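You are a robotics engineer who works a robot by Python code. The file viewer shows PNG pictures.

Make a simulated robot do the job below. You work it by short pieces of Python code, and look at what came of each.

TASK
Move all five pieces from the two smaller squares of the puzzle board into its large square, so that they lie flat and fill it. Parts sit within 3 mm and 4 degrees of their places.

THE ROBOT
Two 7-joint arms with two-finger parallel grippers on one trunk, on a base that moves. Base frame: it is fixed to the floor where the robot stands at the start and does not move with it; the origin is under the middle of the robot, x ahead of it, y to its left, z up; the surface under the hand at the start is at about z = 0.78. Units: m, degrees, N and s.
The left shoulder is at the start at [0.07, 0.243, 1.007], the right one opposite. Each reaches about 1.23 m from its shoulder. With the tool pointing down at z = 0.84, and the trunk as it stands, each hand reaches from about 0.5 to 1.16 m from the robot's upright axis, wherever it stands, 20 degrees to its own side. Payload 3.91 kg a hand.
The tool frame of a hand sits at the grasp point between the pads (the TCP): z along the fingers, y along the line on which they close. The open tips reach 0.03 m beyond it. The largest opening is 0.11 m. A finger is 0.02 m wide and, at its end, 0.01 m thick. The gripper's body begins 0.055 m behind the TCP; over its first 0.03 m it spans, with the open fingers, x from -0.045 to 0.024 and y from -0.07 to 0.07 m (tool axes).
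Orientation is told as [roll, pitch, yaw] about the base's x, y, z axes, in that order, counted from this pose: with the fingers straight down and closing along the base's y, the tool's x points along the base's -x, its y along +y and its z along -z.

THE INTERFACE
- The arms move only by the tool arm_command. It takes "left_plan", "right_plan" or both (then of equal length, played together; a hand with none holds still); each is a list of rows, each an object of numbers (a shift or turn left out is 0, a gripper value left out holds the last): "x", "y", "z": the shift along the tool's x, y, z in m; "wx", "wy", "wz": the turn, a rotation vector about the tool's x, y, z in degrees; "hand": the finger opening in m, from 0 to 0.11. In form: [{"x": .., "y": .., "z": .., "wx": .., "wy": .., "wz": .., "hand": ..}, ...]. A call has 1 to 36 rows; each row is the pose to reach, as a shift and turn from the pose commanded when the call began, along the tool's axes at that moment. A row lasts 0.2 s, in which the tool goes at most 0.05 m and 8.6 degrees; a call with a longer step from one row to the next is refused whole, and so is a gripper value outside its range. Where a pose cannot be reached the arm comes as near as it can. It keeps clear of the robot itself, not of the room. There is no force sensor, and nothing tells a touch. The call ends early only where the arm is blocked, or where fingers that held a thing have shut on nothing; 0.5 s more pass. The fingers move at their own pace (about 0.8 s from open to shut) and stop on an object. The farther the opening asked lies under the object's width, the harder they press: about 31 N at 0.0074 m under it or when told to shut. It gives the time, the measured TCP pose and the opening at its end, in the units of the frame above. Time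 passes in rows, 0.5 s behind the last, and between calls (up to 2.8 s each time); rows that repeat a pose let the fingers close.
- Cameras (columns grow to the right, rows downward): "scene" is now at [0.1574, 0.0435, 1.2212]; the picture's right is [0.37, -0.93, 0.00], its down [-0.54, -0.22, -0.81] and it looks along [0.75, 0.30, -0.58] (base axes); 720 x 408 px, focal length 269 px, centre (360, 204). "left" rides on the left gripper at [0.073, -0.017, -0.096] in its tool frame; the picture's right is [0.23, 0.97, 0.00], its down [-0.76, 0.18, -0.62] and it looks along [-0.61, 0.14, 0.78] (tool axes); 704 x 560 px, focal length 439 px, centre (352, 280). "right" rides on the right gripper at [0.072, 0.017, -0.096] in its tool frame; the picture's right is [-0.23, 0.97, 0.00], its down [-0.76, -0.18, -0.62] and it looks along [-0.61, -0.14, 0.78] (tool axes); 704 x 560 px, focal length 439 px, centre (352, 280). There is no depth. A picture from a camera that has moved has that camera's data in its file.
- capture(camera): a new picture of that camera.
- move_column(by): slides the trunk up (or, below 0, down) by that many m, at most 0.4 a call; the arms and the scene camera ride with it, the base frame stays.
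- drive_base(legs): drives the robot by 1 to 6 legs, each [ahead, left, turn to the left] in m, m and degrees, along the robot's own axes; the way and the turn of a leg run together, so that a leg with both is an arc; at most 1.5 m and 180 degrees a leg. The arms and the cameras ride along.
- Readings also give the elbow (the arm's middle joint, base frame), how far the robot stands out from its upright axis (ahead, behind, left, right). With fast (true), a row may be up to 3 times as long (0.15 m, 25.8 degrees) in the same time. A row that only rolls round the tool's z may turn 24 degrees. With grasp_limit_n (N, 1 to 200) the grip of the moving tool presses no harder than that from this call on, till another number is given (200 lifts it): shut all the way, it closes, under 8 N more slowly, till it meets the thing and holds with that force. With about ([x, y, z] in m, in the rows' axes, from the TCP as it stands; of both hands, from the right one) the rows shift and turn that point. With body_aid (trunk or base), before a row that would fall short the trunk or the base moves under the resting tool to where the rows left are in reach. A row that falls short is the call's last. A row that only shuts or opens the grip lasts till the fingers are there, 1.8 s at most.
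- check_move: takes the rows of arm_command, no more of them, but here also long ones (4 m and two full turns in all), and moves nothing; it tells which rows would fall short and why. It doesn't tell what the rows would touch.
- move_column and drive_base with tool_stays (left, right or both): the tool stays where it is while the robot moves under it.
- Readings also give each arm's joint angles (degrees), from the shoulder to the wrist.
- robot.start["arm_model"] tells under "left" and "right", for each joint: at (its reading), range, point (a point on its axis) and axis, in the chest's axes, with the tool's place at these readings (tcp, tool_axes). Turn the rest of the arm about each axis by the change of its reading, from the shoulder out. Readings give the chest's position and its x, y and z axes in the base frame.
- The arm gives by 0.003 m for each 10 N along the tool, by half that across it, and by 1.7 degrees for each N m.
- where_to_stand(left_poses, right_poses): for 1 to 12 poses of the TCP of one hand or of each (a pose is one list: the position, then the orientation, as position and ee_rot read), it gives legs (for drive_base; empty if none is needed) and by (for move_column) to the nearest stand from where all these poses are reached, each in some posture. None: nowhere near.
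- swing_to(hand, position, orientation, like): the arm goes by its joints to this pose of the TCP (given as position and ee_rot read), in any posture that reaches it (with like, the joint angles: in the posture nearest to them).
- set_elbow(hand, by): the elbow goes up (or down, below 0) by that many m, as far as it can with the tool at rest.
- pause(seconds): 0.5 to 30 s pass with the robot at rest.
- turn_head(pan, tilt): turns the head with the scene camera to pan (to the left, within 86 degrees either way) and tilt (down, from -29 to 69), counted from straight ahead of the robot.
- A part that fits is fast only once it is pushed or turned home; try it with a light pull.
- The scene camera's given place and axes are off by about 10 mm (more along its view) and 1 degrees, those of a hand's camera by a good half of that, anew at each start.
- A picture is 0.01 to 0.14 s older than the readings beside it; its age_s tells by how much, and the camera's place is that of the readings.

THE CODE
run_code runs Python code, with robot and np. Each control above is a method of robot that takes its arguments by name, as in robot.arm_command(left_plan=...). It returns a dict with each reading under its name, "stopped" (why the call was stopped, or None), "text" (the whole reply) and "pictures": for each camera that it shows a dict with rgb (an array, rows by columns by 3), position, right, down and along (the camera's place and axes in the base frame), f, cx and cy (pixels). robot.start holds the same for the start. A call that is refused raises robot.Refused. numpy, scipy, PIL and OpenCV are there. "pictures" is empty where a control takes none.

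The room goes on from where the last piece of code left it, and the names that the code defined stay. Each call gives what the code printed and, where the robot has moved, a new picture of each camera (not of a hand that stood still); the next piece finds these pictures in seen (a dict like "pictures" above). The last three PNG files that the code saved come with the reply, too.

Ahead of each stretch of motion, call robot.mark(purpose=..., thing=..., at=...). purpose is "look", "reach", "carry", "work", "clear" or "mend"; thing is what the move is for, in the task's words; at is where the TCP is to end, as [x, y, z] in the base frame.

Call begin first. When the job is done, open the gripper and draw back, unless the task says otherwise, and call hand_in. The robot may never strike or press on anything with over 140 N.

Request:
begin()

```text
The code runs in /workdir/runs/start0.
time: 0.0
left_position: [0.6281, 0.5425, 1.0767]
left_ee_rot: [0.0, 0.1, 0.0]
left_finger_gap: 0.1103
left_joint angles: [101.8, 76.2, -73.3, 107.3, 101.5, -115.5, 34.1]
left_elbow: [0.2264, 0.7597, 1.0519]
right_position: [0.73, 0.0358, 1.1261]
right_ee_rot: [-0.1, 0.0, -0.1]
right_finger_gap: 0.11
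right_joint angles: [99.0, 20.1, -66.8, 92.8, -79.8, 115.3, -103.3]
right_elbow: [0.5795, -0.3954, 1.104]
trunk travel left (down, up): [-0.452, 0.488]
robot x, y, heading: [-0.0018, -0.0014, -0.2]
stands out: [0.785, 0.27, 0.848, 0.483]
chest position: [0.0089, 0.0041, 1.0067]
chest axes: [[1.0, 0.0, -0.0089], [0.0, 1.0, -0.0038], [0.0089, 0.0037, 1.0]]
head pan, tilt: [22.0, 35.1]
at 0 s; pictures: scene, right, left
```

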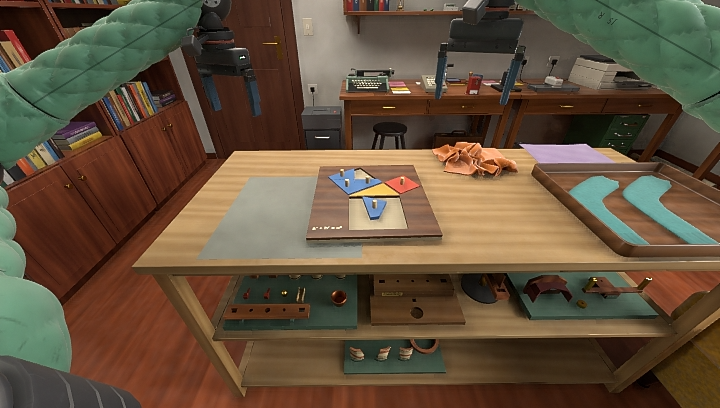

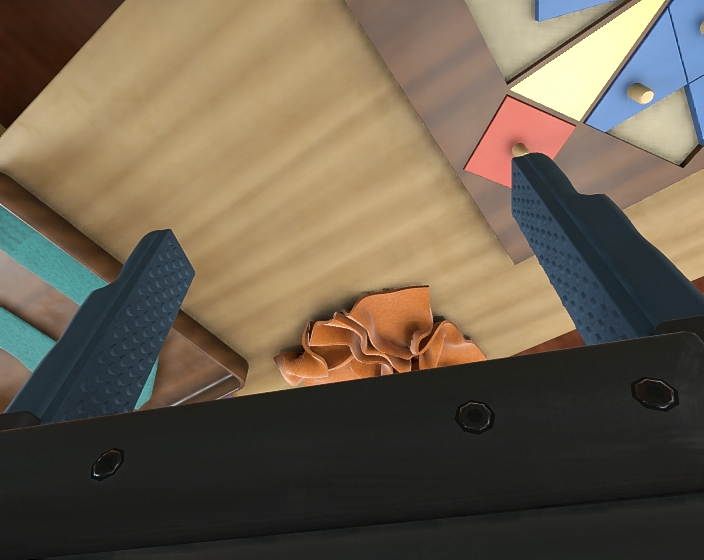

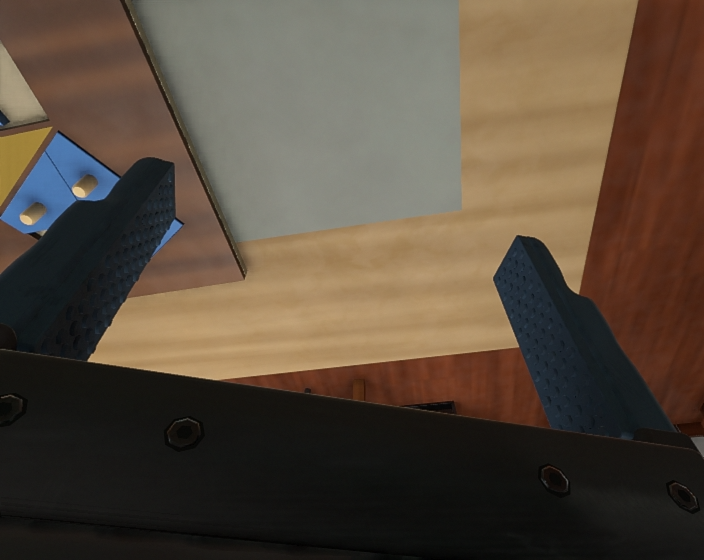

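```python
from PIL import Image
import cv2, json
S=robot.start
print(S.keys())
for k,v in S['pictures'].items():
    print(k,{a:(b if a!='rgb' else b.shape) for a,b in v.items()})
print(json.dumps(S['arm_model'],default=str))
def crop(img,box,sc,name):
    x0,y0,x1,y1=box
    c=cv2.resize(img[y0:y1,x0:x1],None,fx=sc,fy=sc,interpolation=cv2.INTER_CUBIC)
    Image.fromarray(c).save(name)
crop(S['pictures']['scene']['rgb'],(295,155,455,255),8,'a.png')
crop(S['pictures']['right']['rgb'],(440,0,704,220),4,'b.png')
crop(S['pictures']['left']['rgb'],(0,30,264,300),4,'c.png')
```

```text
dict_keys(['stopped', 'text', 'time', 'left_position', 'left_ee_rot', 'left_finger_gap', 'left_joint angles', 'left_elbow', 'right_position', 'right_ee_rot', 'right_finger_gap', 'right_joint angles', 'right_elbow', 'trunk travel left (down, up)', 'robot x, y, heading', 'stands out', 'chest position', 'chest axes', 'head pan, tilt', 'pictures', 'arm_model'])
scene {'position': array([0.1574, 0.0435, 1.2212]), 'right': array([ 3.744e-01, -9.273e-01,  1.000e-04]), 'down': array([-0.54  , -0.2181, -0.8129]), 'along': array([ 0.7538,  0.3043, -0.5824]), 'f': 269.3, 'cx': 360.0, 'cy': 204.0, 'age_s': 0.05, 'rgb': (408, 720, 3)}
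right {'position': array([0.657 , 0.0515, 1.2221]), 'right': array([ 0.2272,  0.9738, -0.0022]), 'down': array([ 0.7617, -0.1763,  0.6235]), 'along': array([ 0.6068, -0.1433, -0.7819]), 'f': 438.8, 'cx': 352.0, 'cy': 280.0, 'age_s': 0.034, 'rgb': (560, 704, 3)}
left {'position': array([0.5565, 0.5259, 1.1717]), 'right': array([-2.271e-01,  9.739e-01,  7.000e-04]), 'down': array([0.7623, 0.1773, 0.6225]), 'along': array([ 0.6061,  0.1419, -0.7826]), 'f': 438.8, 'cx': 352.0, 'cy': 280.0, 'age_s': 0.049, 'rgb': (560, 704, 3)}
{"left": {"at": [101.79, 76.2, -73.33, 107.3, 101.5, -115.51, 34.08], "range": [[-66.0, 170.0], [-23.0, 147.0], [-147.0, 147.0], [2.0, 144.0], [-164.0, 164.0], [-115.0, 115.0], [-172.0, 172.0]], "point": [[0.061, 0.1521, 0.0019], [0.061, 0.2387, 0.0022], [0.0988, 0.3962, 0.011], [0.2185, 0.7553, 0.0494], [0.3543, 0.7059, 0.1268], [0.6056, 0.5333, 0.2761], [0.6065, 0.5336, 0.2211]], "axis": [[0.0, -1.0, -0.0037], [-0.2131, -0.0037, 0.977], [-0.233, -0.9709, -0.0545], [0.4762, -0.0651, -0.8769], [-0.7402, 0.5085, -0.4398], [-0.56, -0.8283, -0.0152], [-0.0169, -0.007, 0.9998]], "slides": [false, false, false, false, false, false, false], "tcp": [0.6088, 0.5346, 0.0861], "tool_axes": [[-0.9999, -0.0002, -0.0169], [-0.0003, 1.0, 0.007], [0.0169, 0.007, -0.9998]]}, "right": {"at": [98.96, 20.07, -66.8, 92.78, -79.77, 115.26, -103.32], "range": [[-66.0, 170.0], [-23.0, 147.0], [-147.0, 147.0], [2.0, 144.0], [-164.0, 164.0], [-115.0, 115.0], [-172.0, 172.0]], "point": [[0.061, -0.1596, 0.0007], [0.061, -0.2463, 0.0004], [0.2113, -0.302, 0.0253], [0.5712, -0.4002, 0.0998], [0.6381, -0.2712, 0.1759], [0.7063, 0.0266, 0.3238], [0.7072, 0.0269, 0.2688]], "axis": [[0.0, -1.0, -0.0037], [0.1646, 0.0037, -0.9863], [0.9265, -0.3438, 0.1534], [-0.2847, -0.3733, 0.8829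], [0.201, 0.8773, 0.4358], [-0.973, 0.2305, -0.0152], [0.0171, 0.0062, -0.9998]], "slides": [false, false, false, false, false, false, false], "tcp": [0.7095, 0.0278, 0.1338], "tool_axes": [[-0.9999, 0.0, -0.0171], [-0.0001, 1.0, 0.0062], [0.0171, 0.0062, -0.9998]]}}
at 0 s; pictures: a.png, b.png, c.png
```

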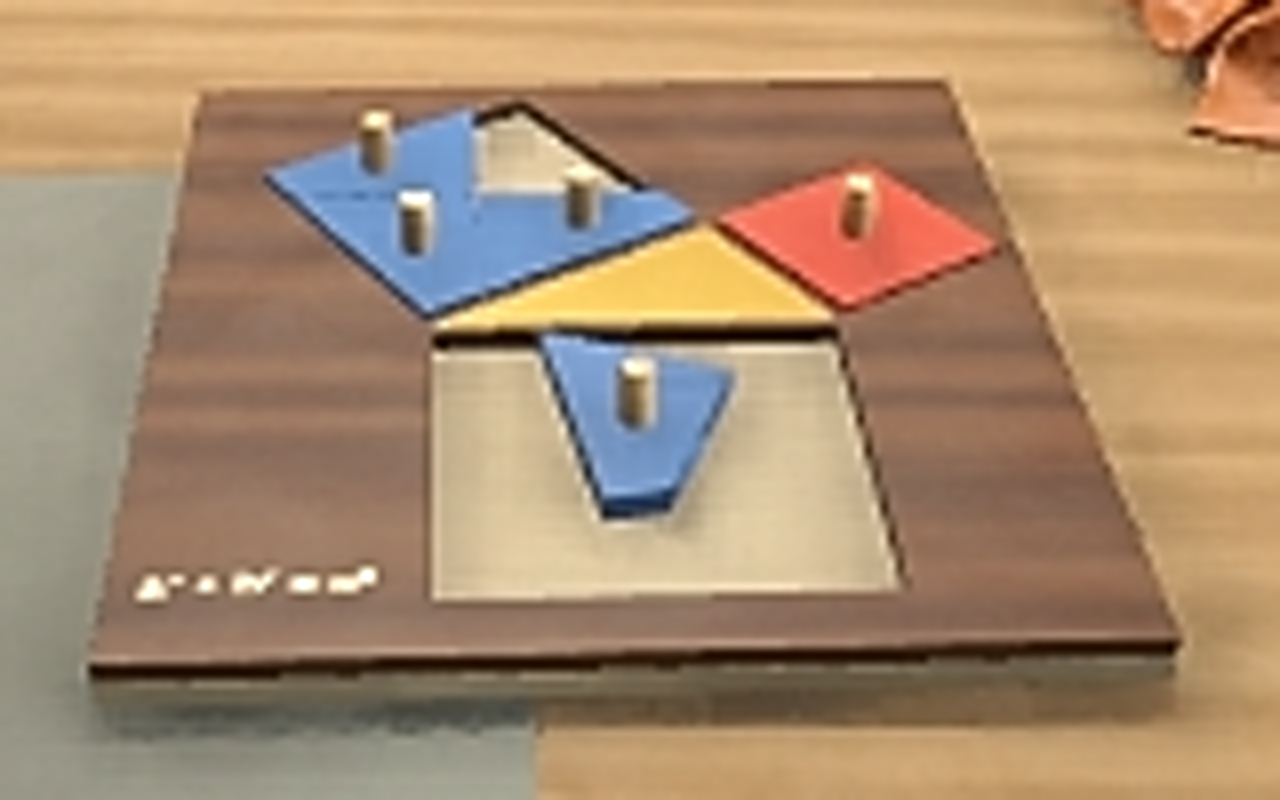

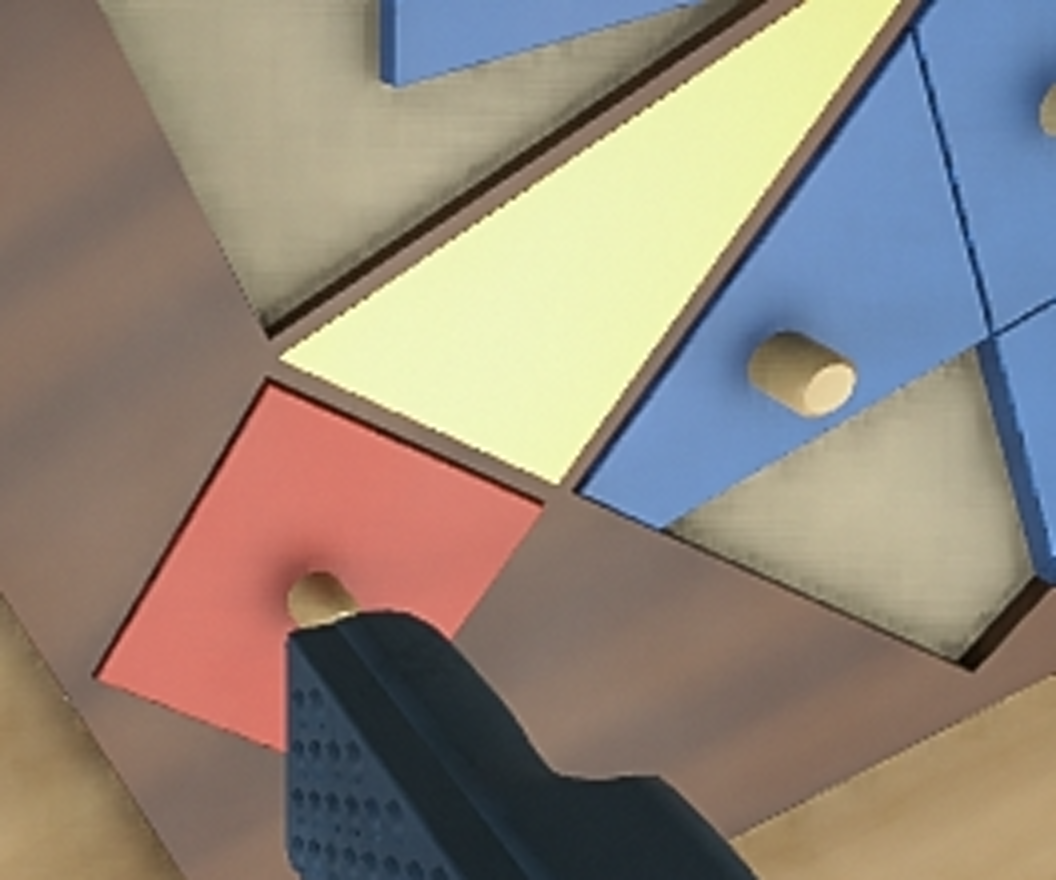

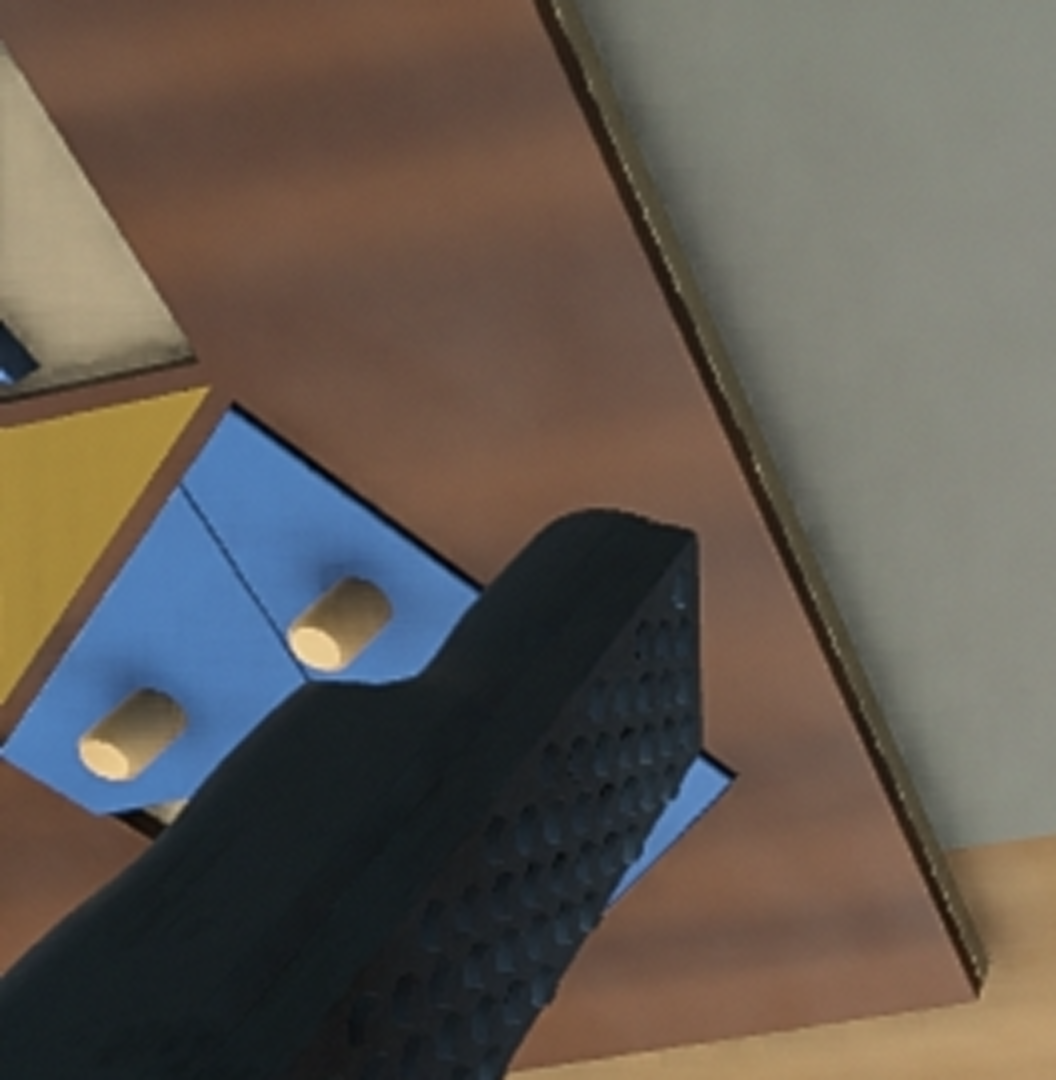

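```python
def ray(p,u,v):
    d=p['along']+p['right']*(u-p['cx'])/p['f']+p['down']*(v-p['cy'])/p['f']
    return np.array(p['position']),d/np.linalg.norm(d)
def onz(p,u,v,z):
    o,d=ray(p,u,v); return o+d*(z-o[2])/d[2]
def proj(p,X):
    X=np.asarray(X,float)-p['position']
    z=X@p['along']
    return np.stack([p['cx']+p['f']*(X@p['right'])/z,p['cy']+p['f']*(X@p['down'])/z],-1)
def tri(obs):
    A=np.zeros((3,3));b=np.zeros(3)
    for p,u,v in obs:
        o,d=ray(p,u,v);M=np.eye(3)-np.outer(d,d);A+=M;b+=M@o
    X=np.linalg.solve(A,b)
    return X,[np.round(proj(p,X)-[u,v],1) for p,u,v in obs]
P=S['pictures']
sc=lambda x,y:(P['scene'],295+x/8,155+y/8)
rc=lambda x,y:(P['right'],440+x/4,y/4)
lc=lambda x,y:(P['left'],x/4,30+y/4)
np.set_printoptions(precision=4,suppress=True)
for n,o in dict(yA=[sc(432,328),lc(210,387)],yB=[sc(833,322),rc(280,357)],yC=[sc(706,224),rc(557,485)],
  bfar=[sc(520,100),rc(975,670)],bleft=[sc(262,177),lc(738,772)],redR=[sc(1001,243),rc(93,677)],
  boardFL=[sc(200,93),lc(978,996)],boardFR=[sc(947,80),(P['right'],515,264)],
  k1=[sc(582,174),rc(830,388),lc(103,757)],k1b=[rc(830,388),lc(103,757)],k2=[sc(416,198),lc(313,647)]).items():
    print(n,*tri(o))
def ortho(p,z,c,half,res=0.0005,ang=0):
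    n=int(2*half/res)
    a=(np.arange(n)+.5-n/2)*res
    U,V=np.meshgrid(a,a)
    f=np.array([np.cos(np.radians(ang)),np.sin(np.radians(ang))]);r=np.array([f[1],-f[0]])
    X=np.stack([c[0]+U*r[0]-V*f[0],c[1]+U*r[1]-V*f[1],np.full_like(U,z)],-1)
    uv=proj(p,X).astype(np.float32)-0.5
    return cv2.remap(p['rgb'],uv[...,0],uv[...,1],cv2.INTER_CUBIC)
Image.fromarray(np.hstack([ortho(P[k],0.797,(0.72,0.24),0.25,0.0008) for k in ['scene','right','left']])).save('a.png')
```

```text
yA [0.7389 0.3091 0.7953] [array([ 0.9, -1. ]), array([ 3.2, -3.5])]
yB [0.8062 0.1763 0.783 ] [array([2. , 0.8]), array([ 6.9, -1.3])]
yC [0.8527 0.2414 0.7837] [array([1.4, 0.8]), array([ 5.5, -0.6])]
bfar [0.9325 0.3547 0.7775] [array([0.5, 0.4]), array([2.3, 0.1])]
bleft [0.8136 0.417  0.7931] [array([ 0.6, -0.7]), array([ 2. , -2.3])]
redR [0.8748 0.1278 0.7889] [array([2.5, 0.7]), array([ 7.7, -1.5])]
boardFL [0.8762 0.48   0.7877] [array([ 0.6, -0.7]), array([ 1.7, -2.2])]
boardFR [1.0272 0.1833 0.7738] [array([1.7, 0.7]), array([ 5.3, -0.4])]
k1 [0.8271 0.2822 0.8163] [array([ 2. , -0.8]), array([ 3.8, -2.9]), array([ 4.3, -1.9])]
k1b [0.8287 0.2788 0.8176] [array([0.1, 0.4]), array([-0.1, -0.4])]
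k2 [0.7829 0.3346 0.8194] [array([ 0.9, -1.1]), array([ 3.1, -3.5])]
at 0 s; pictures: a.png
```

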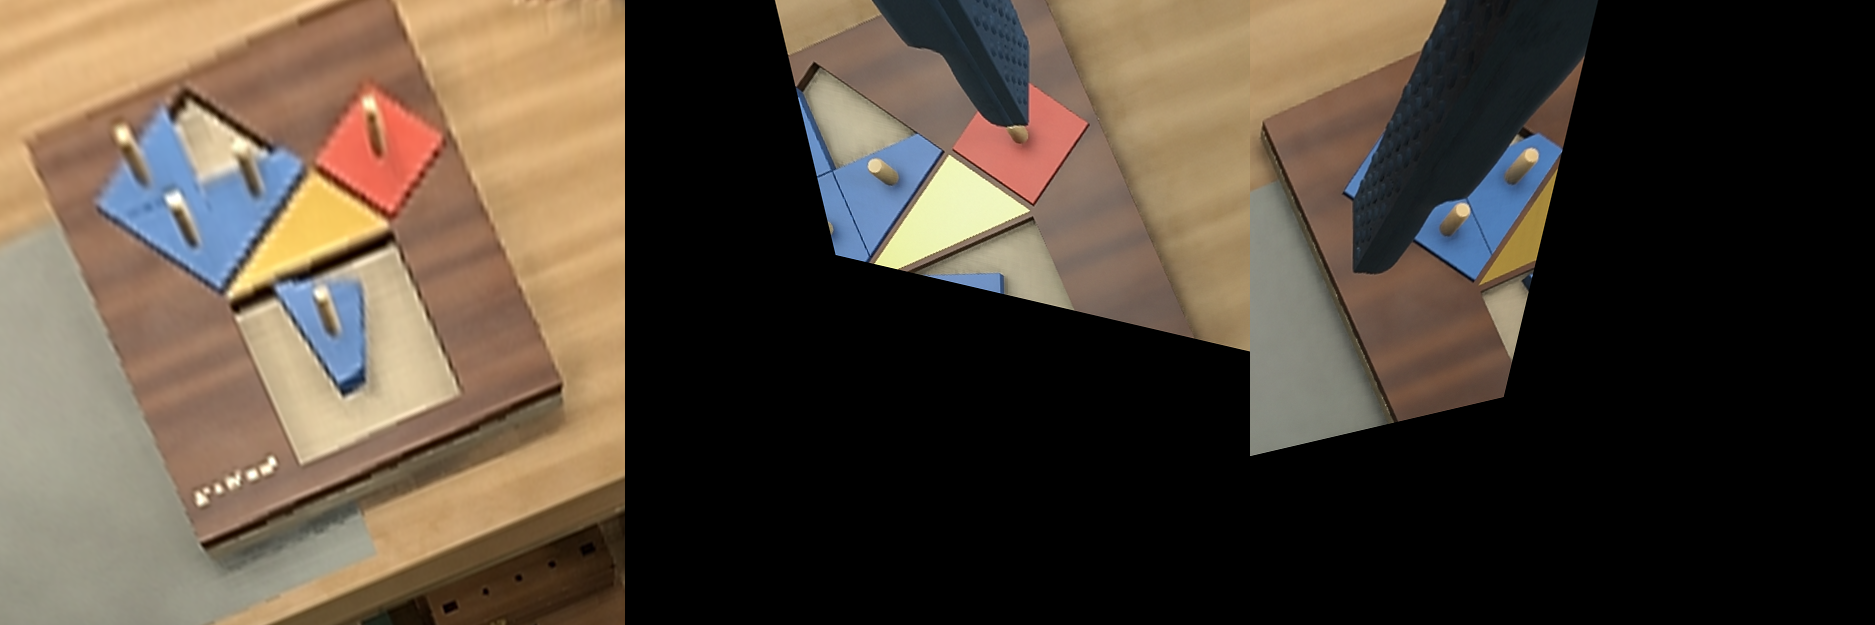

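```python
from scipy.spatial.transform import Rotation as Rot
R0=np.diag([-1.,1,-1])
def Rof(e): return Rot.from_euler('xyz',e,degrees=True).as_matrix()@R0
def eof(R): return Rot.from_matrix(R@R0).as_euler('xyz',degrees=True)
cmd={h:dict(p=np.array(S[h+'_position'],float),R=Rof(S[h+'_ee_rot'])) for h in ('left','right')}
def row(h,p,R,hand=None):
    c=cmd[h]; d=c['R'].T@(np.asarray(p)-c['p']); w=Rot.from_matrix(c['R'].T@R).as_rotvec(degrees=True)
    r=dict(x=float(d[0]),y=float(d[1]),z=float(d[2]),wx=float(w[0]),wy=float(w[1]),wz=float(w[2]))
    if hand is not None: r['hand']=float(hand)
    return r
for n,xy in dict(stray=(637,364),k1=(582,174),k2=(416,198),k3=(376,119),red=(858,183)).items():
    print(n,onz(*sc(*xy),0.818))
for xy in [(432,338),(840,328),(911,589),(432,600)]: print(onz(*sc(*xy),0.793))
for h in ('right','left'):
    seq=[((0.70,0.13,0.97),45),((0.715,0.23,0.83),60),((0.70,0.23,0.86),-20),((0.66,0.23,0.83),-96),((0.83,0.28,0.83),-20),((0.72,0.26,0.83),-20),((0.84,0.38,0.83),24),((0.84,0.38,0.89),24),((0.69,0.17,0.83),24),((0.85,0.18,0.83),0)]
    r=robot.check_move(**{h+'_plan':[row(h,p,Rof([0,0,y])) for p,y in seq]})
    print(h,r['text'])
```

```text
stray [0.7082 0.2246 0.818 ]
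k1 [0.8178 0.2851 0.818 ]
k2 [0.7785 0.3354 0.818 ]
k3 [0.8279 0.3748 0.818 ]
red [0.85   0.1876 0.818 ]
[0.7304 0.3084 0.793 ]
[0.7906 0.1762 0.793 ]
[0.661  0.1192 0.793 ]
[0.6021 0.2516 0.793 ]
right every row is in reach
left left hand would fall short: row 1 (row 1: the arm would meet the other arm; short by 0.013 m and 1.0 degrees; another posture of the arm reaches the last pose; with body_aid the robot looks for a place from which the rows are in reach)
at 0 s; pictures: scene
```

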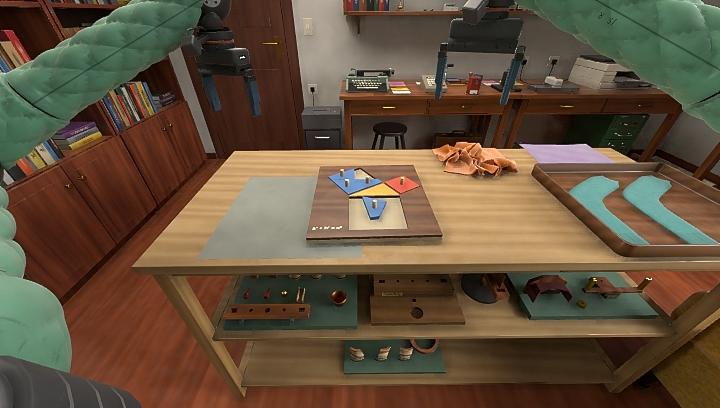

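```python
pr=P['right']; Rt=Rof(S['right_ee_rot']); pt=np.array(S['right_position'])
camT=Rt.T@(pr['position']-pt); camR=Rt.T@np.stack([pr['right'],pr['down'],pr['along']],1)
print(camT,camR)
def camat(p,R,T=None,C=None):
    T=camT if T is None else T; C=camR if C is None else C
    M=R@C
    return dict(position=np.asarray(p)+R@T,right=M[:,0],down=M[:,1],along=M[:,2],f=438.8,cx=352.,cy=280.)
big=np.array([[0.7304,0.3084,0.793],[0.7906,0.1762,0.793],[0.661,0.1192,0.793],[0.6021,0.2516,0.793],[0.91,0.347,0.793],[0.81,0.417,0.793],[0.87,0.128,0.793]])+[0.007,-0.005,0]
for p,y in [((0.70,0.14,0.97),45),((0.69,0.14,0.97),55),((0.70,0.15,0.96),60),((0.69,0.15,0.95),50),((0.71,0.13,0.98),60)]:
    print(p,y,proj(camat(p,Rof([0,0,y])),big).round().tolist())
```

```text
[ 0.073   0.0154 -0.096 ] [[-0.2255 -0.762  -0.607 ]
 [ 0.9742 -0.1761 -0.1409]
 [ 0.0005 -0.6232  0.7821]]
(0.7, 0.14, 0.97) 45 [[510.0, 255.0], [320.0, 233.0], [346.0, 11.0], [601.0, 53.0], [410.0, 395.0], [534.0, 364.0], [218.0, 278.0]]
(0.69, 0.14, 0.97) 55 [[467.0, 282.0], [288.0, 235.0], [347.0, 27.0], [574.0, 111.0], [352.0, 403.0], [473.0, 386.0], [176.0, 265.0]]
(0.7, 0.15, 0.96) 60 [[454.0, 283.0], [272.0, 220.0], [353.0, -2.0], [580.0, 112.0], [326.0, 402.0], [451.0, 391.0], [148.0, 243.0]]
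(0.69, 0.15, 0.95) 50 [[481.0, 283.0], [286.0, 248.0], [325.0, 21.0], [585.0, 89.0], [371.0, 416.0], [497.0, 392.0], [175.0, 286.0]]
(0.71, 0.13, 0.98) 60 [[474.0, 275.0], [306.0, 215.0], [391.0, 10.0], [597.0, 114.0], [347.0, 390.0], [467.0, 380.0], [188.0, 237.0]]
at 0 s; pictures: none, as the robot has not moved
```

```python
from scipy.interpolate import PchipInterpolator
H='right'
cur=dict(p=cmd[H]['p'].copy(),e=np.array(S['right_ee_rot'],float),g=0.11)
LOG=[]
def plan(wps,vmax=0.035,wmax=7.5,nmin=2,hand=None):
    # wps: list of (p, yaw or euler); smooth path through them, eased at both ends
    Q=[np.r_[cur['p'],cur['e']]]+[np.r_[p,(e if np.ndim(e) else [0,0,e])] for p,e in wps]
    Q=np.array(Q,float)
    cost=lambda D:np.maximum(np.linalg.norm(D[:,:3],axis=1)/vmax,np.linalg.norm(D[:,3:],axis=1)/wmax)
    s=np.r_[0,np.cumsum(np.maximum(cost(np.diff(Q,axis=0)),1e-6))]
    f=PchipInterpolator(s,Q); ss=np.linspace(0,s[-1],600); D=f(ss)
    L=np.r_[0,np.cumsum(np.maximum(cost(np.diff(D,axis=0)),1e-12))]
    n=max(nmin,int(np.ceil(L[-1]+2)))
    v=np.minimum(1,np.minimum(np.arange(1,n+1),np.arange(n,0,-1))/3.)
    t=np.cumsum(v)/v.sum()
    out=f(np.interp(t*L[-1],L,ss))
    g=[None]*n if hand is None else [hand]*n
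    return out,g
def run(out,g,tag='',**kw):
    rows=[row(H,q[:3],Rof(q[3:]),gg) for q,gg in zip(out,g)]
    r=robot.arm_command(right_plan=rows,**kw)
    q=out[-1]; cur['p']=q[:3].copy(); cur['e']=q[3:].copy(); cmd[H]=dict(p=q[:3].copy(),R=Rof(q[3:]))
    if g[-1] is not None: cur['g']=g[-1]
    print(tag,len(rows),'rows; stopped:',r['stopped'],'| cmd',q,'| read',r['right_position'],r['right_ee_rot'],r['right_finger_gap'],r['right_joint angles'])
    snap(tag); return r
def snap(tag):
    r=robot.capture(camera='right'); pic=r['pictures']['right']
    LOG.append(dict(tag=tag,pic=pic,cp=cur['p'].copy(),ce=cur['e'].copy(),r={k:v for k,v in r.items() if k!='pictures'}))
    return pic
def go(wps,tag='',hand=None,vmax=0.035,wmax=7.5,nmin=2,**kw):
    return run(*plan(wps,vmax,wmax,nmin,hand),tag=tag,**kw)
snap('start'); print(LOG[0]['r']); print({a:b for a,b in LOG[0]['pic'].items() if a!='rgb'})
robot.mark(purpose='reach',thing='the blue piece lying askew in the large square',at=[0.715,0.22,0.83])
r=go([((0.69,0.14,0.97),50)],'v1')
print(r['text'])
```

```text
{'stopped': None, 'text': 'taken', 'taken': ''}
{'position': array([0.657 , 0.0515, 1.2221]), 'right': array([ 0.2272,  0.9738, -0.0022]), 'down': array([ 0.7617, -0.1763,  0.6235]), 'along': array([ 0.6068, -0.1433, -0.7819]), 'f': 438.8, 'cx': 352.0, 'cy': 280.0, 'age_s': 0.034}
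v1 9 rows; stopped: None | cmd [ 0.69  0.14  0.97  0.    0.   50.  ] | read [0.6884, 0.1404, 0.9717] [0.3, 0.0, 49.9] 0.11 [99.0, 15.7, -82.9, 98.7, -80.2, 97.5, -145.7]
time: 2.9
left_position: [0.6278, 0.5428, 1.0767]
left_ee_rot: [-0.1, 0.1, 0.0]
left_finger_gap: 0.1103
left_joint angles: [101.9, 76.1, -73.3, 107.2, 101.6, -115.7, 34.2]
left_elbow: [0.2284, 0.7593, 1.0525]
right_position: [0.6884, 0.1404, 0.9717]
right_ee_rot: [0.3, 0.0, 49.9]
right_finger_gap: 0.11
right_joint angles: [99.0, 15.7, -82.9, 98.7, -80.2, 97.5, -145.7]
right_elbow: [0.5914, -0.3553, 1.0942]
right joints allow a turn about the tool's z of: [360.0, -20.0]
trunk travel left (down, up): [-0.452, 0.488]
robot x, y, heading: [-0.0018, -0.0014, -0.2]
stands out: [0.75, 0.27, 0.849, 0.421]
chest position: [0.0093, 0.004, 1.0064]
chest axes: [[1.0, 0.0, -0.0089], [-0.0001, 1.0, -0.0043], [0.0089, 0.0043, 1.0]]
head pan, tilt: [22.0, 35.1]
at 3 s; pictures: scene, right
```

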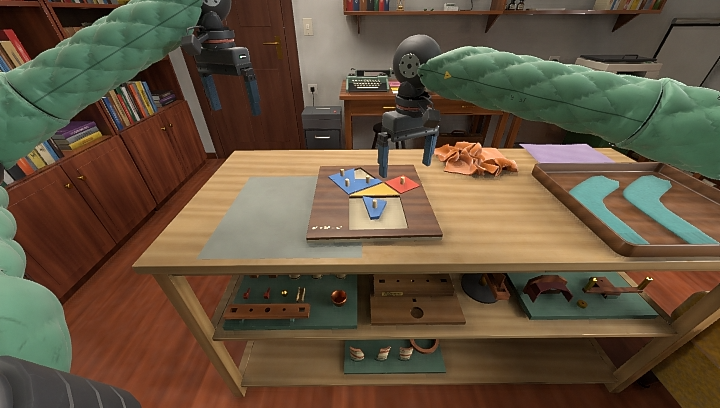

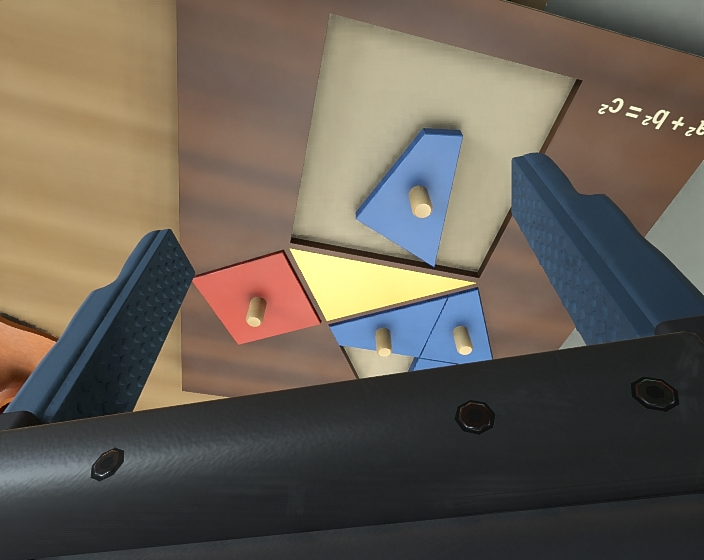

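```python
p1=LOG[-1]['pic']; print({a:b for a,b in p1.items() if a!='rgb'})
Rt=Rof(r['right_ee_rot']); pt=np.array(r['right_position'])
print(Rt.T@(p1['position']-pt), Rt.T@np.stack([p1['right'],p1['down'],p1['along']],1))
crop(p1['rgb'],(280,0,600,300),4,'a.png')
crop(p1['rgb'],(170,220,510,400),4,'b.png')
Image.fromarray(np.hstack([ortho(q,0.793,(0.76,0.24),0.2,0.0004,24.5) for q in [P['right'],p1]])).save('c.png')
```

```text
{'position': array([0.6295, 0.0941, 1.0682]), 'right': array([-0.5978,  0.8017,  0.0059]), 'down': array([0.6293, 0.4646, 0.6229]), 'along': array([ 0.4967,  0.376 , -0.7823]), 'f': 438.8, 'cx': 352.0, 'cy': 280.0, 'age_s': 0.045}
[ 0.0734  0.0157 -0.0964] [[-0.2282 -0.7607 -0.6075]
 [ 0.9737 -0.1788 -0.1418]
 [-0.0008 -0.6238  0.7816]]
at 3 s; pictures: a.png, b.png, c.png
```

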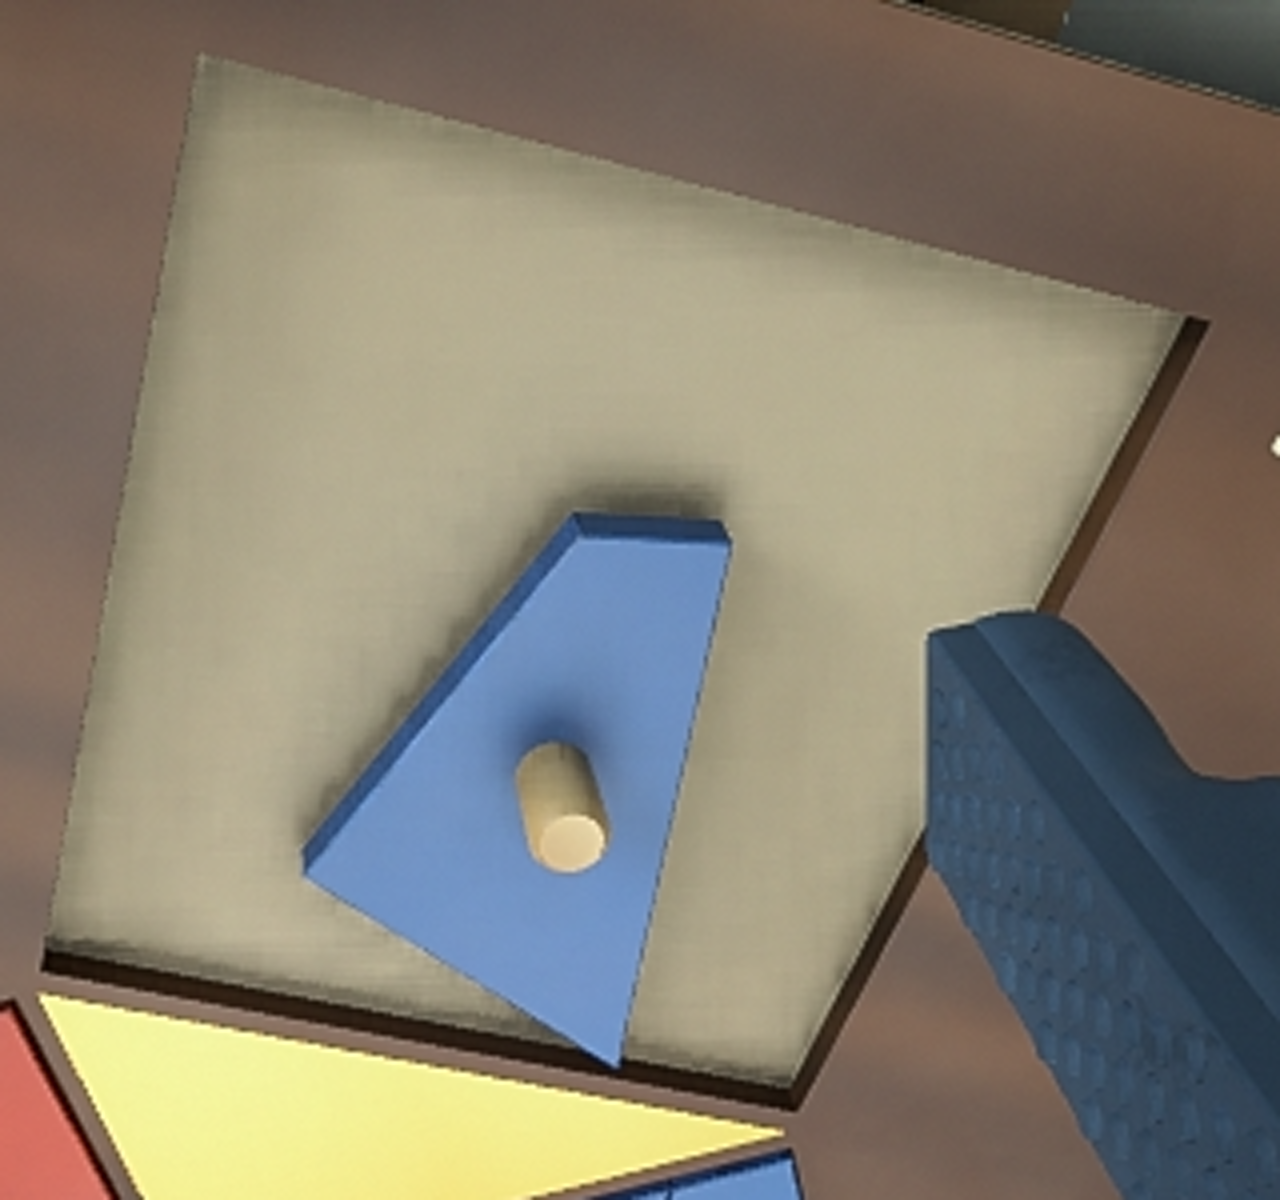

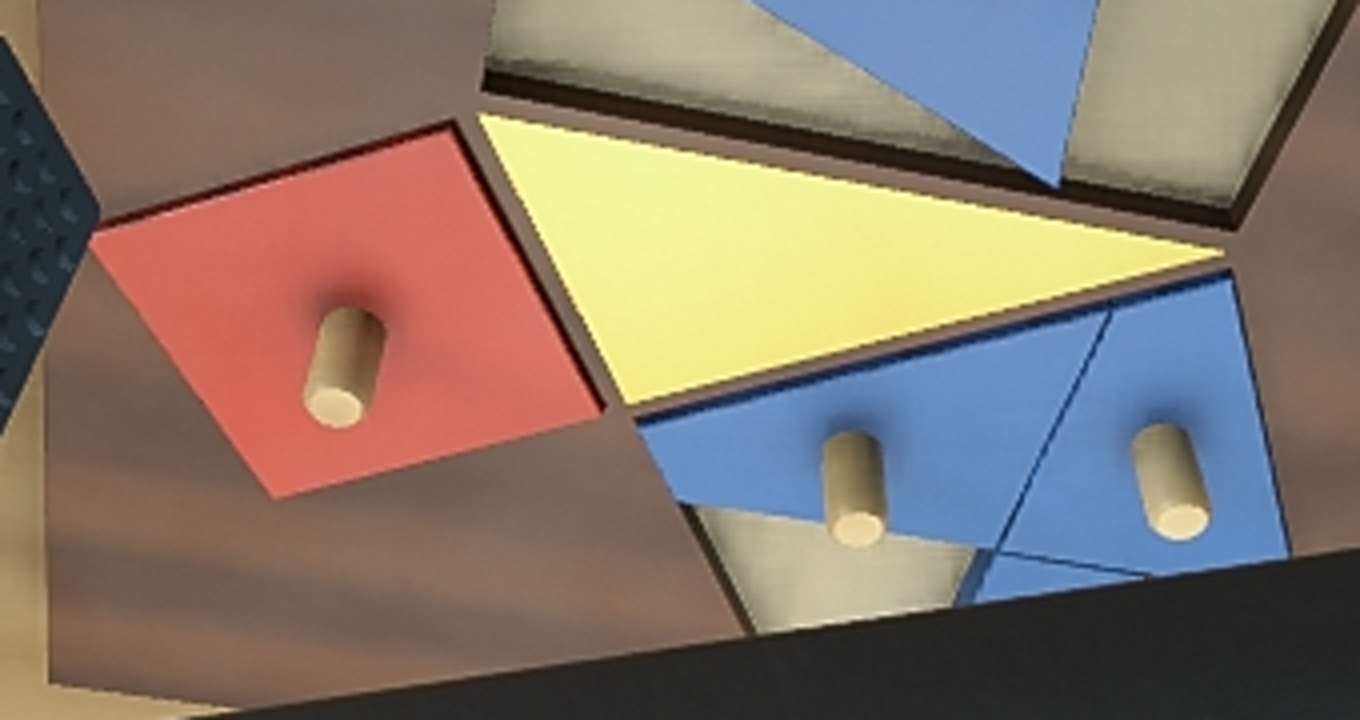

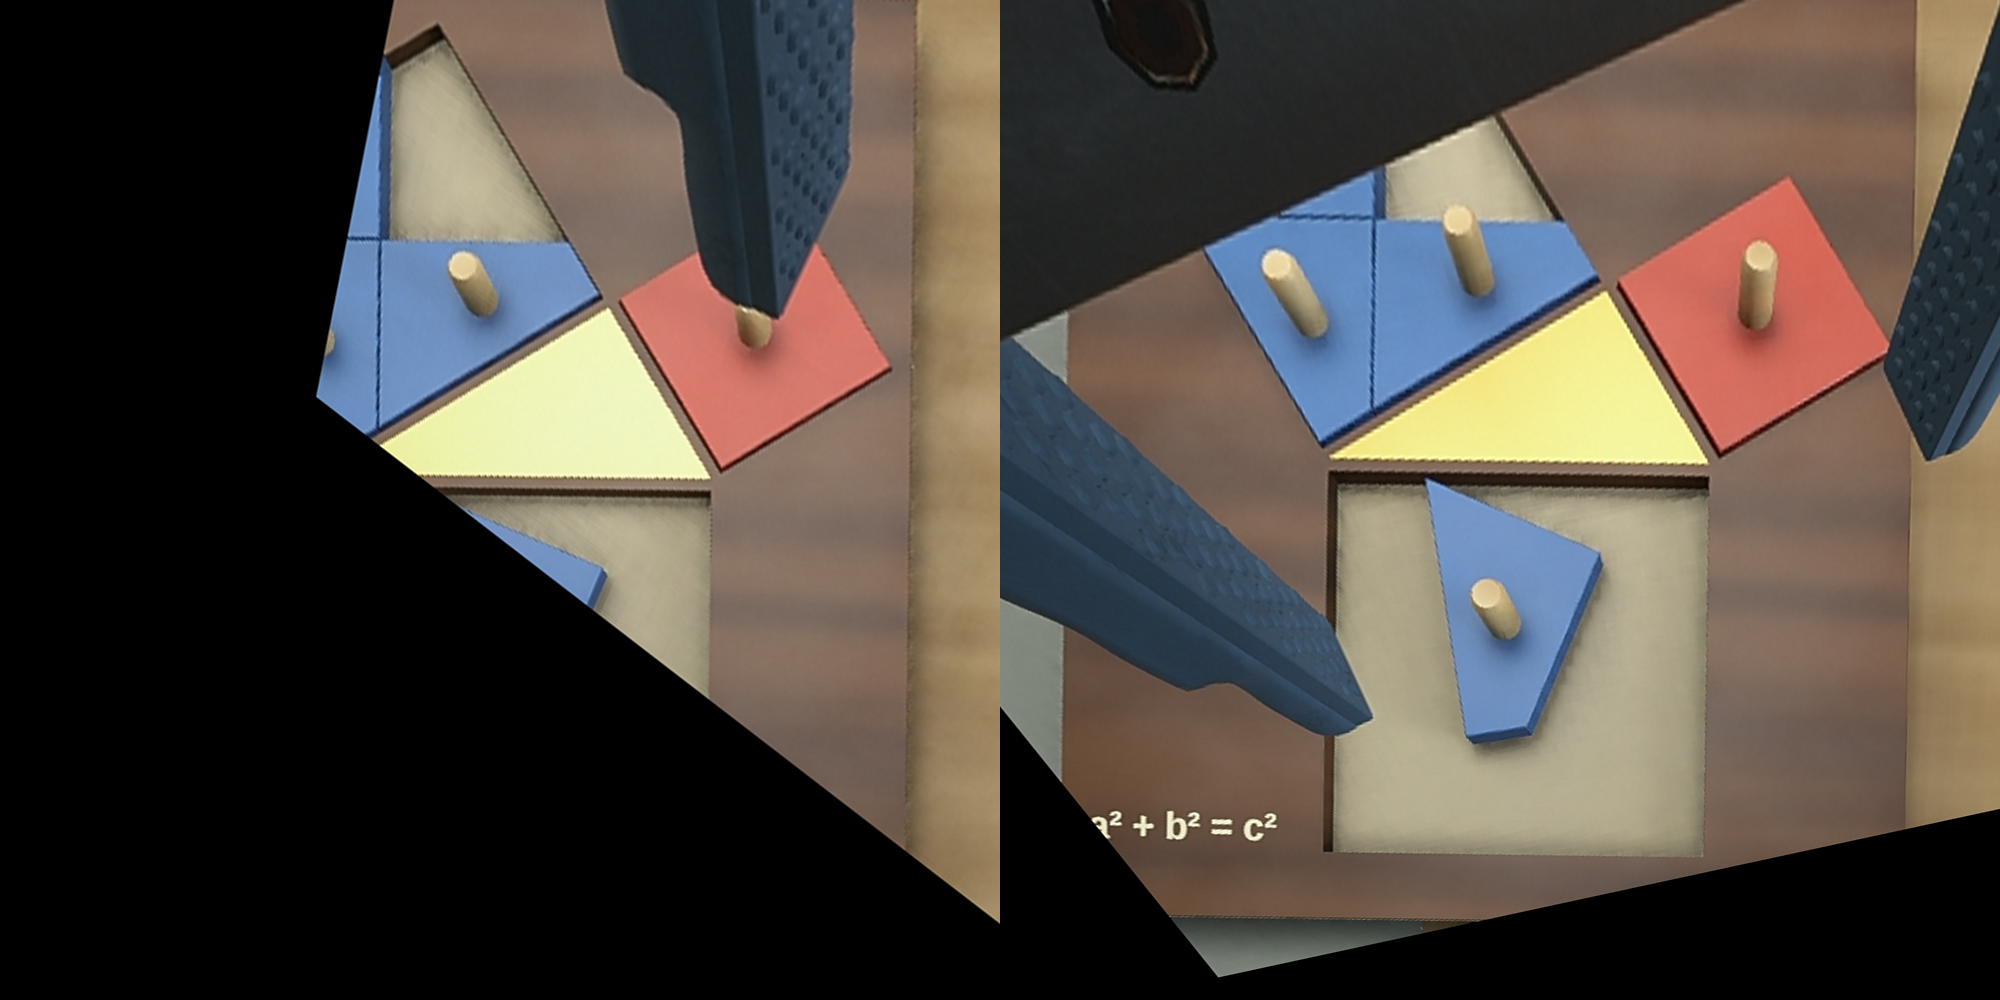

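```python
camT=np.array([0.0725,0.0165,-0.096])
a_=np.array([-0.6068,-0.1418,0.7821]);r_=np.array([-0.2272,0.9738,0.0]);a_/=np.linalg.norm(a_);r_-=a_*(a_@r_);r_/=np.linalg.norm(r_)
camR=np.stack([r_,np.cross(a_,r_),a_],1);print(camR)
ct=camat(np.zeros(3),np.eye(3))
for y in (0.055,-0.055):
    print(proj(ct,[[0.01,y,0.03],[-0.01,y,0.03],[0.01,y,-0.02],[-0.01,y,-0.02]]))
crop(p1['rgb'],(490,135,650,355),5,'a.png')
crop(p1['rgb'],(20,215,220,435),5,'b.png')
A=lambda x,y:(p1,280+x/4,y/4); B=lambda x,y:(p1,170+x/4,220+y/4)
for n,o in dict(yB=[A(38,993),rc(279,357)],yC=[B(625,406),rc(557,485)],FR=[A(41,971),rc(268,339)],cen=[B(998,551),rc(991,337)],redR=[B(88,236),rc(96,679)],O=[A(305,876),rc(398,87)],
  boardFR=[B(49,683),(P['right'],515,264)],k1=[B(858,529),rc(830,388)]).items():
    print(n,*tri(o))
```

```text
[[-0.2273 -0.7616 -0.6068]
 [ 0.9738 -0.1777 -0.1418]
 [ 0.0002 -0.6231  0.7821]]
[[525.2366 153.5439]
 [524.4875 210.9597]
 [598.9064 248.4982]
 [589.2824 316.4183]]
[[186.1966 225.5027]
 [211.4407 271.7757]
 [125.8495 332.8552]
 [165.4663 383.3632]]
yB [0.7972 0.1641 0.8089] [array([-1.6, -1.2]), array([ 1.6, -0.3])]
yC [0.8401 0.2259 0.8104] [array([-1.1, -0.6]), array([ 1.1, -0.4])]
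FR [0.7927 0.1618 0.8091] [array([-1.8, -1.3]), array([ 1.8, -0.3])]
cen [0.827  0.3154 0.8118] [array([-1.1, -0.3]), array([ 1.1, -0.7])]
redR [0.8677 0.1199 0.805 ] [array([-2.1, -1.7]), array([2., 0.])]
O [0.7477 0.1864 0.8138] [array([-1.5, -0.9]), array([ 1.5, -0.5])]
boardFR [1.0005 0.1693 0.8054] [array([-1.3, -0.9]), array([ 1.3, -0.1])]
k1 [0.8213 0.27   0.834 ] [array([-0.7, -0.3]), array([ 0.7, -0.3])]
at 3 s; pictures: a.png, b.png
```

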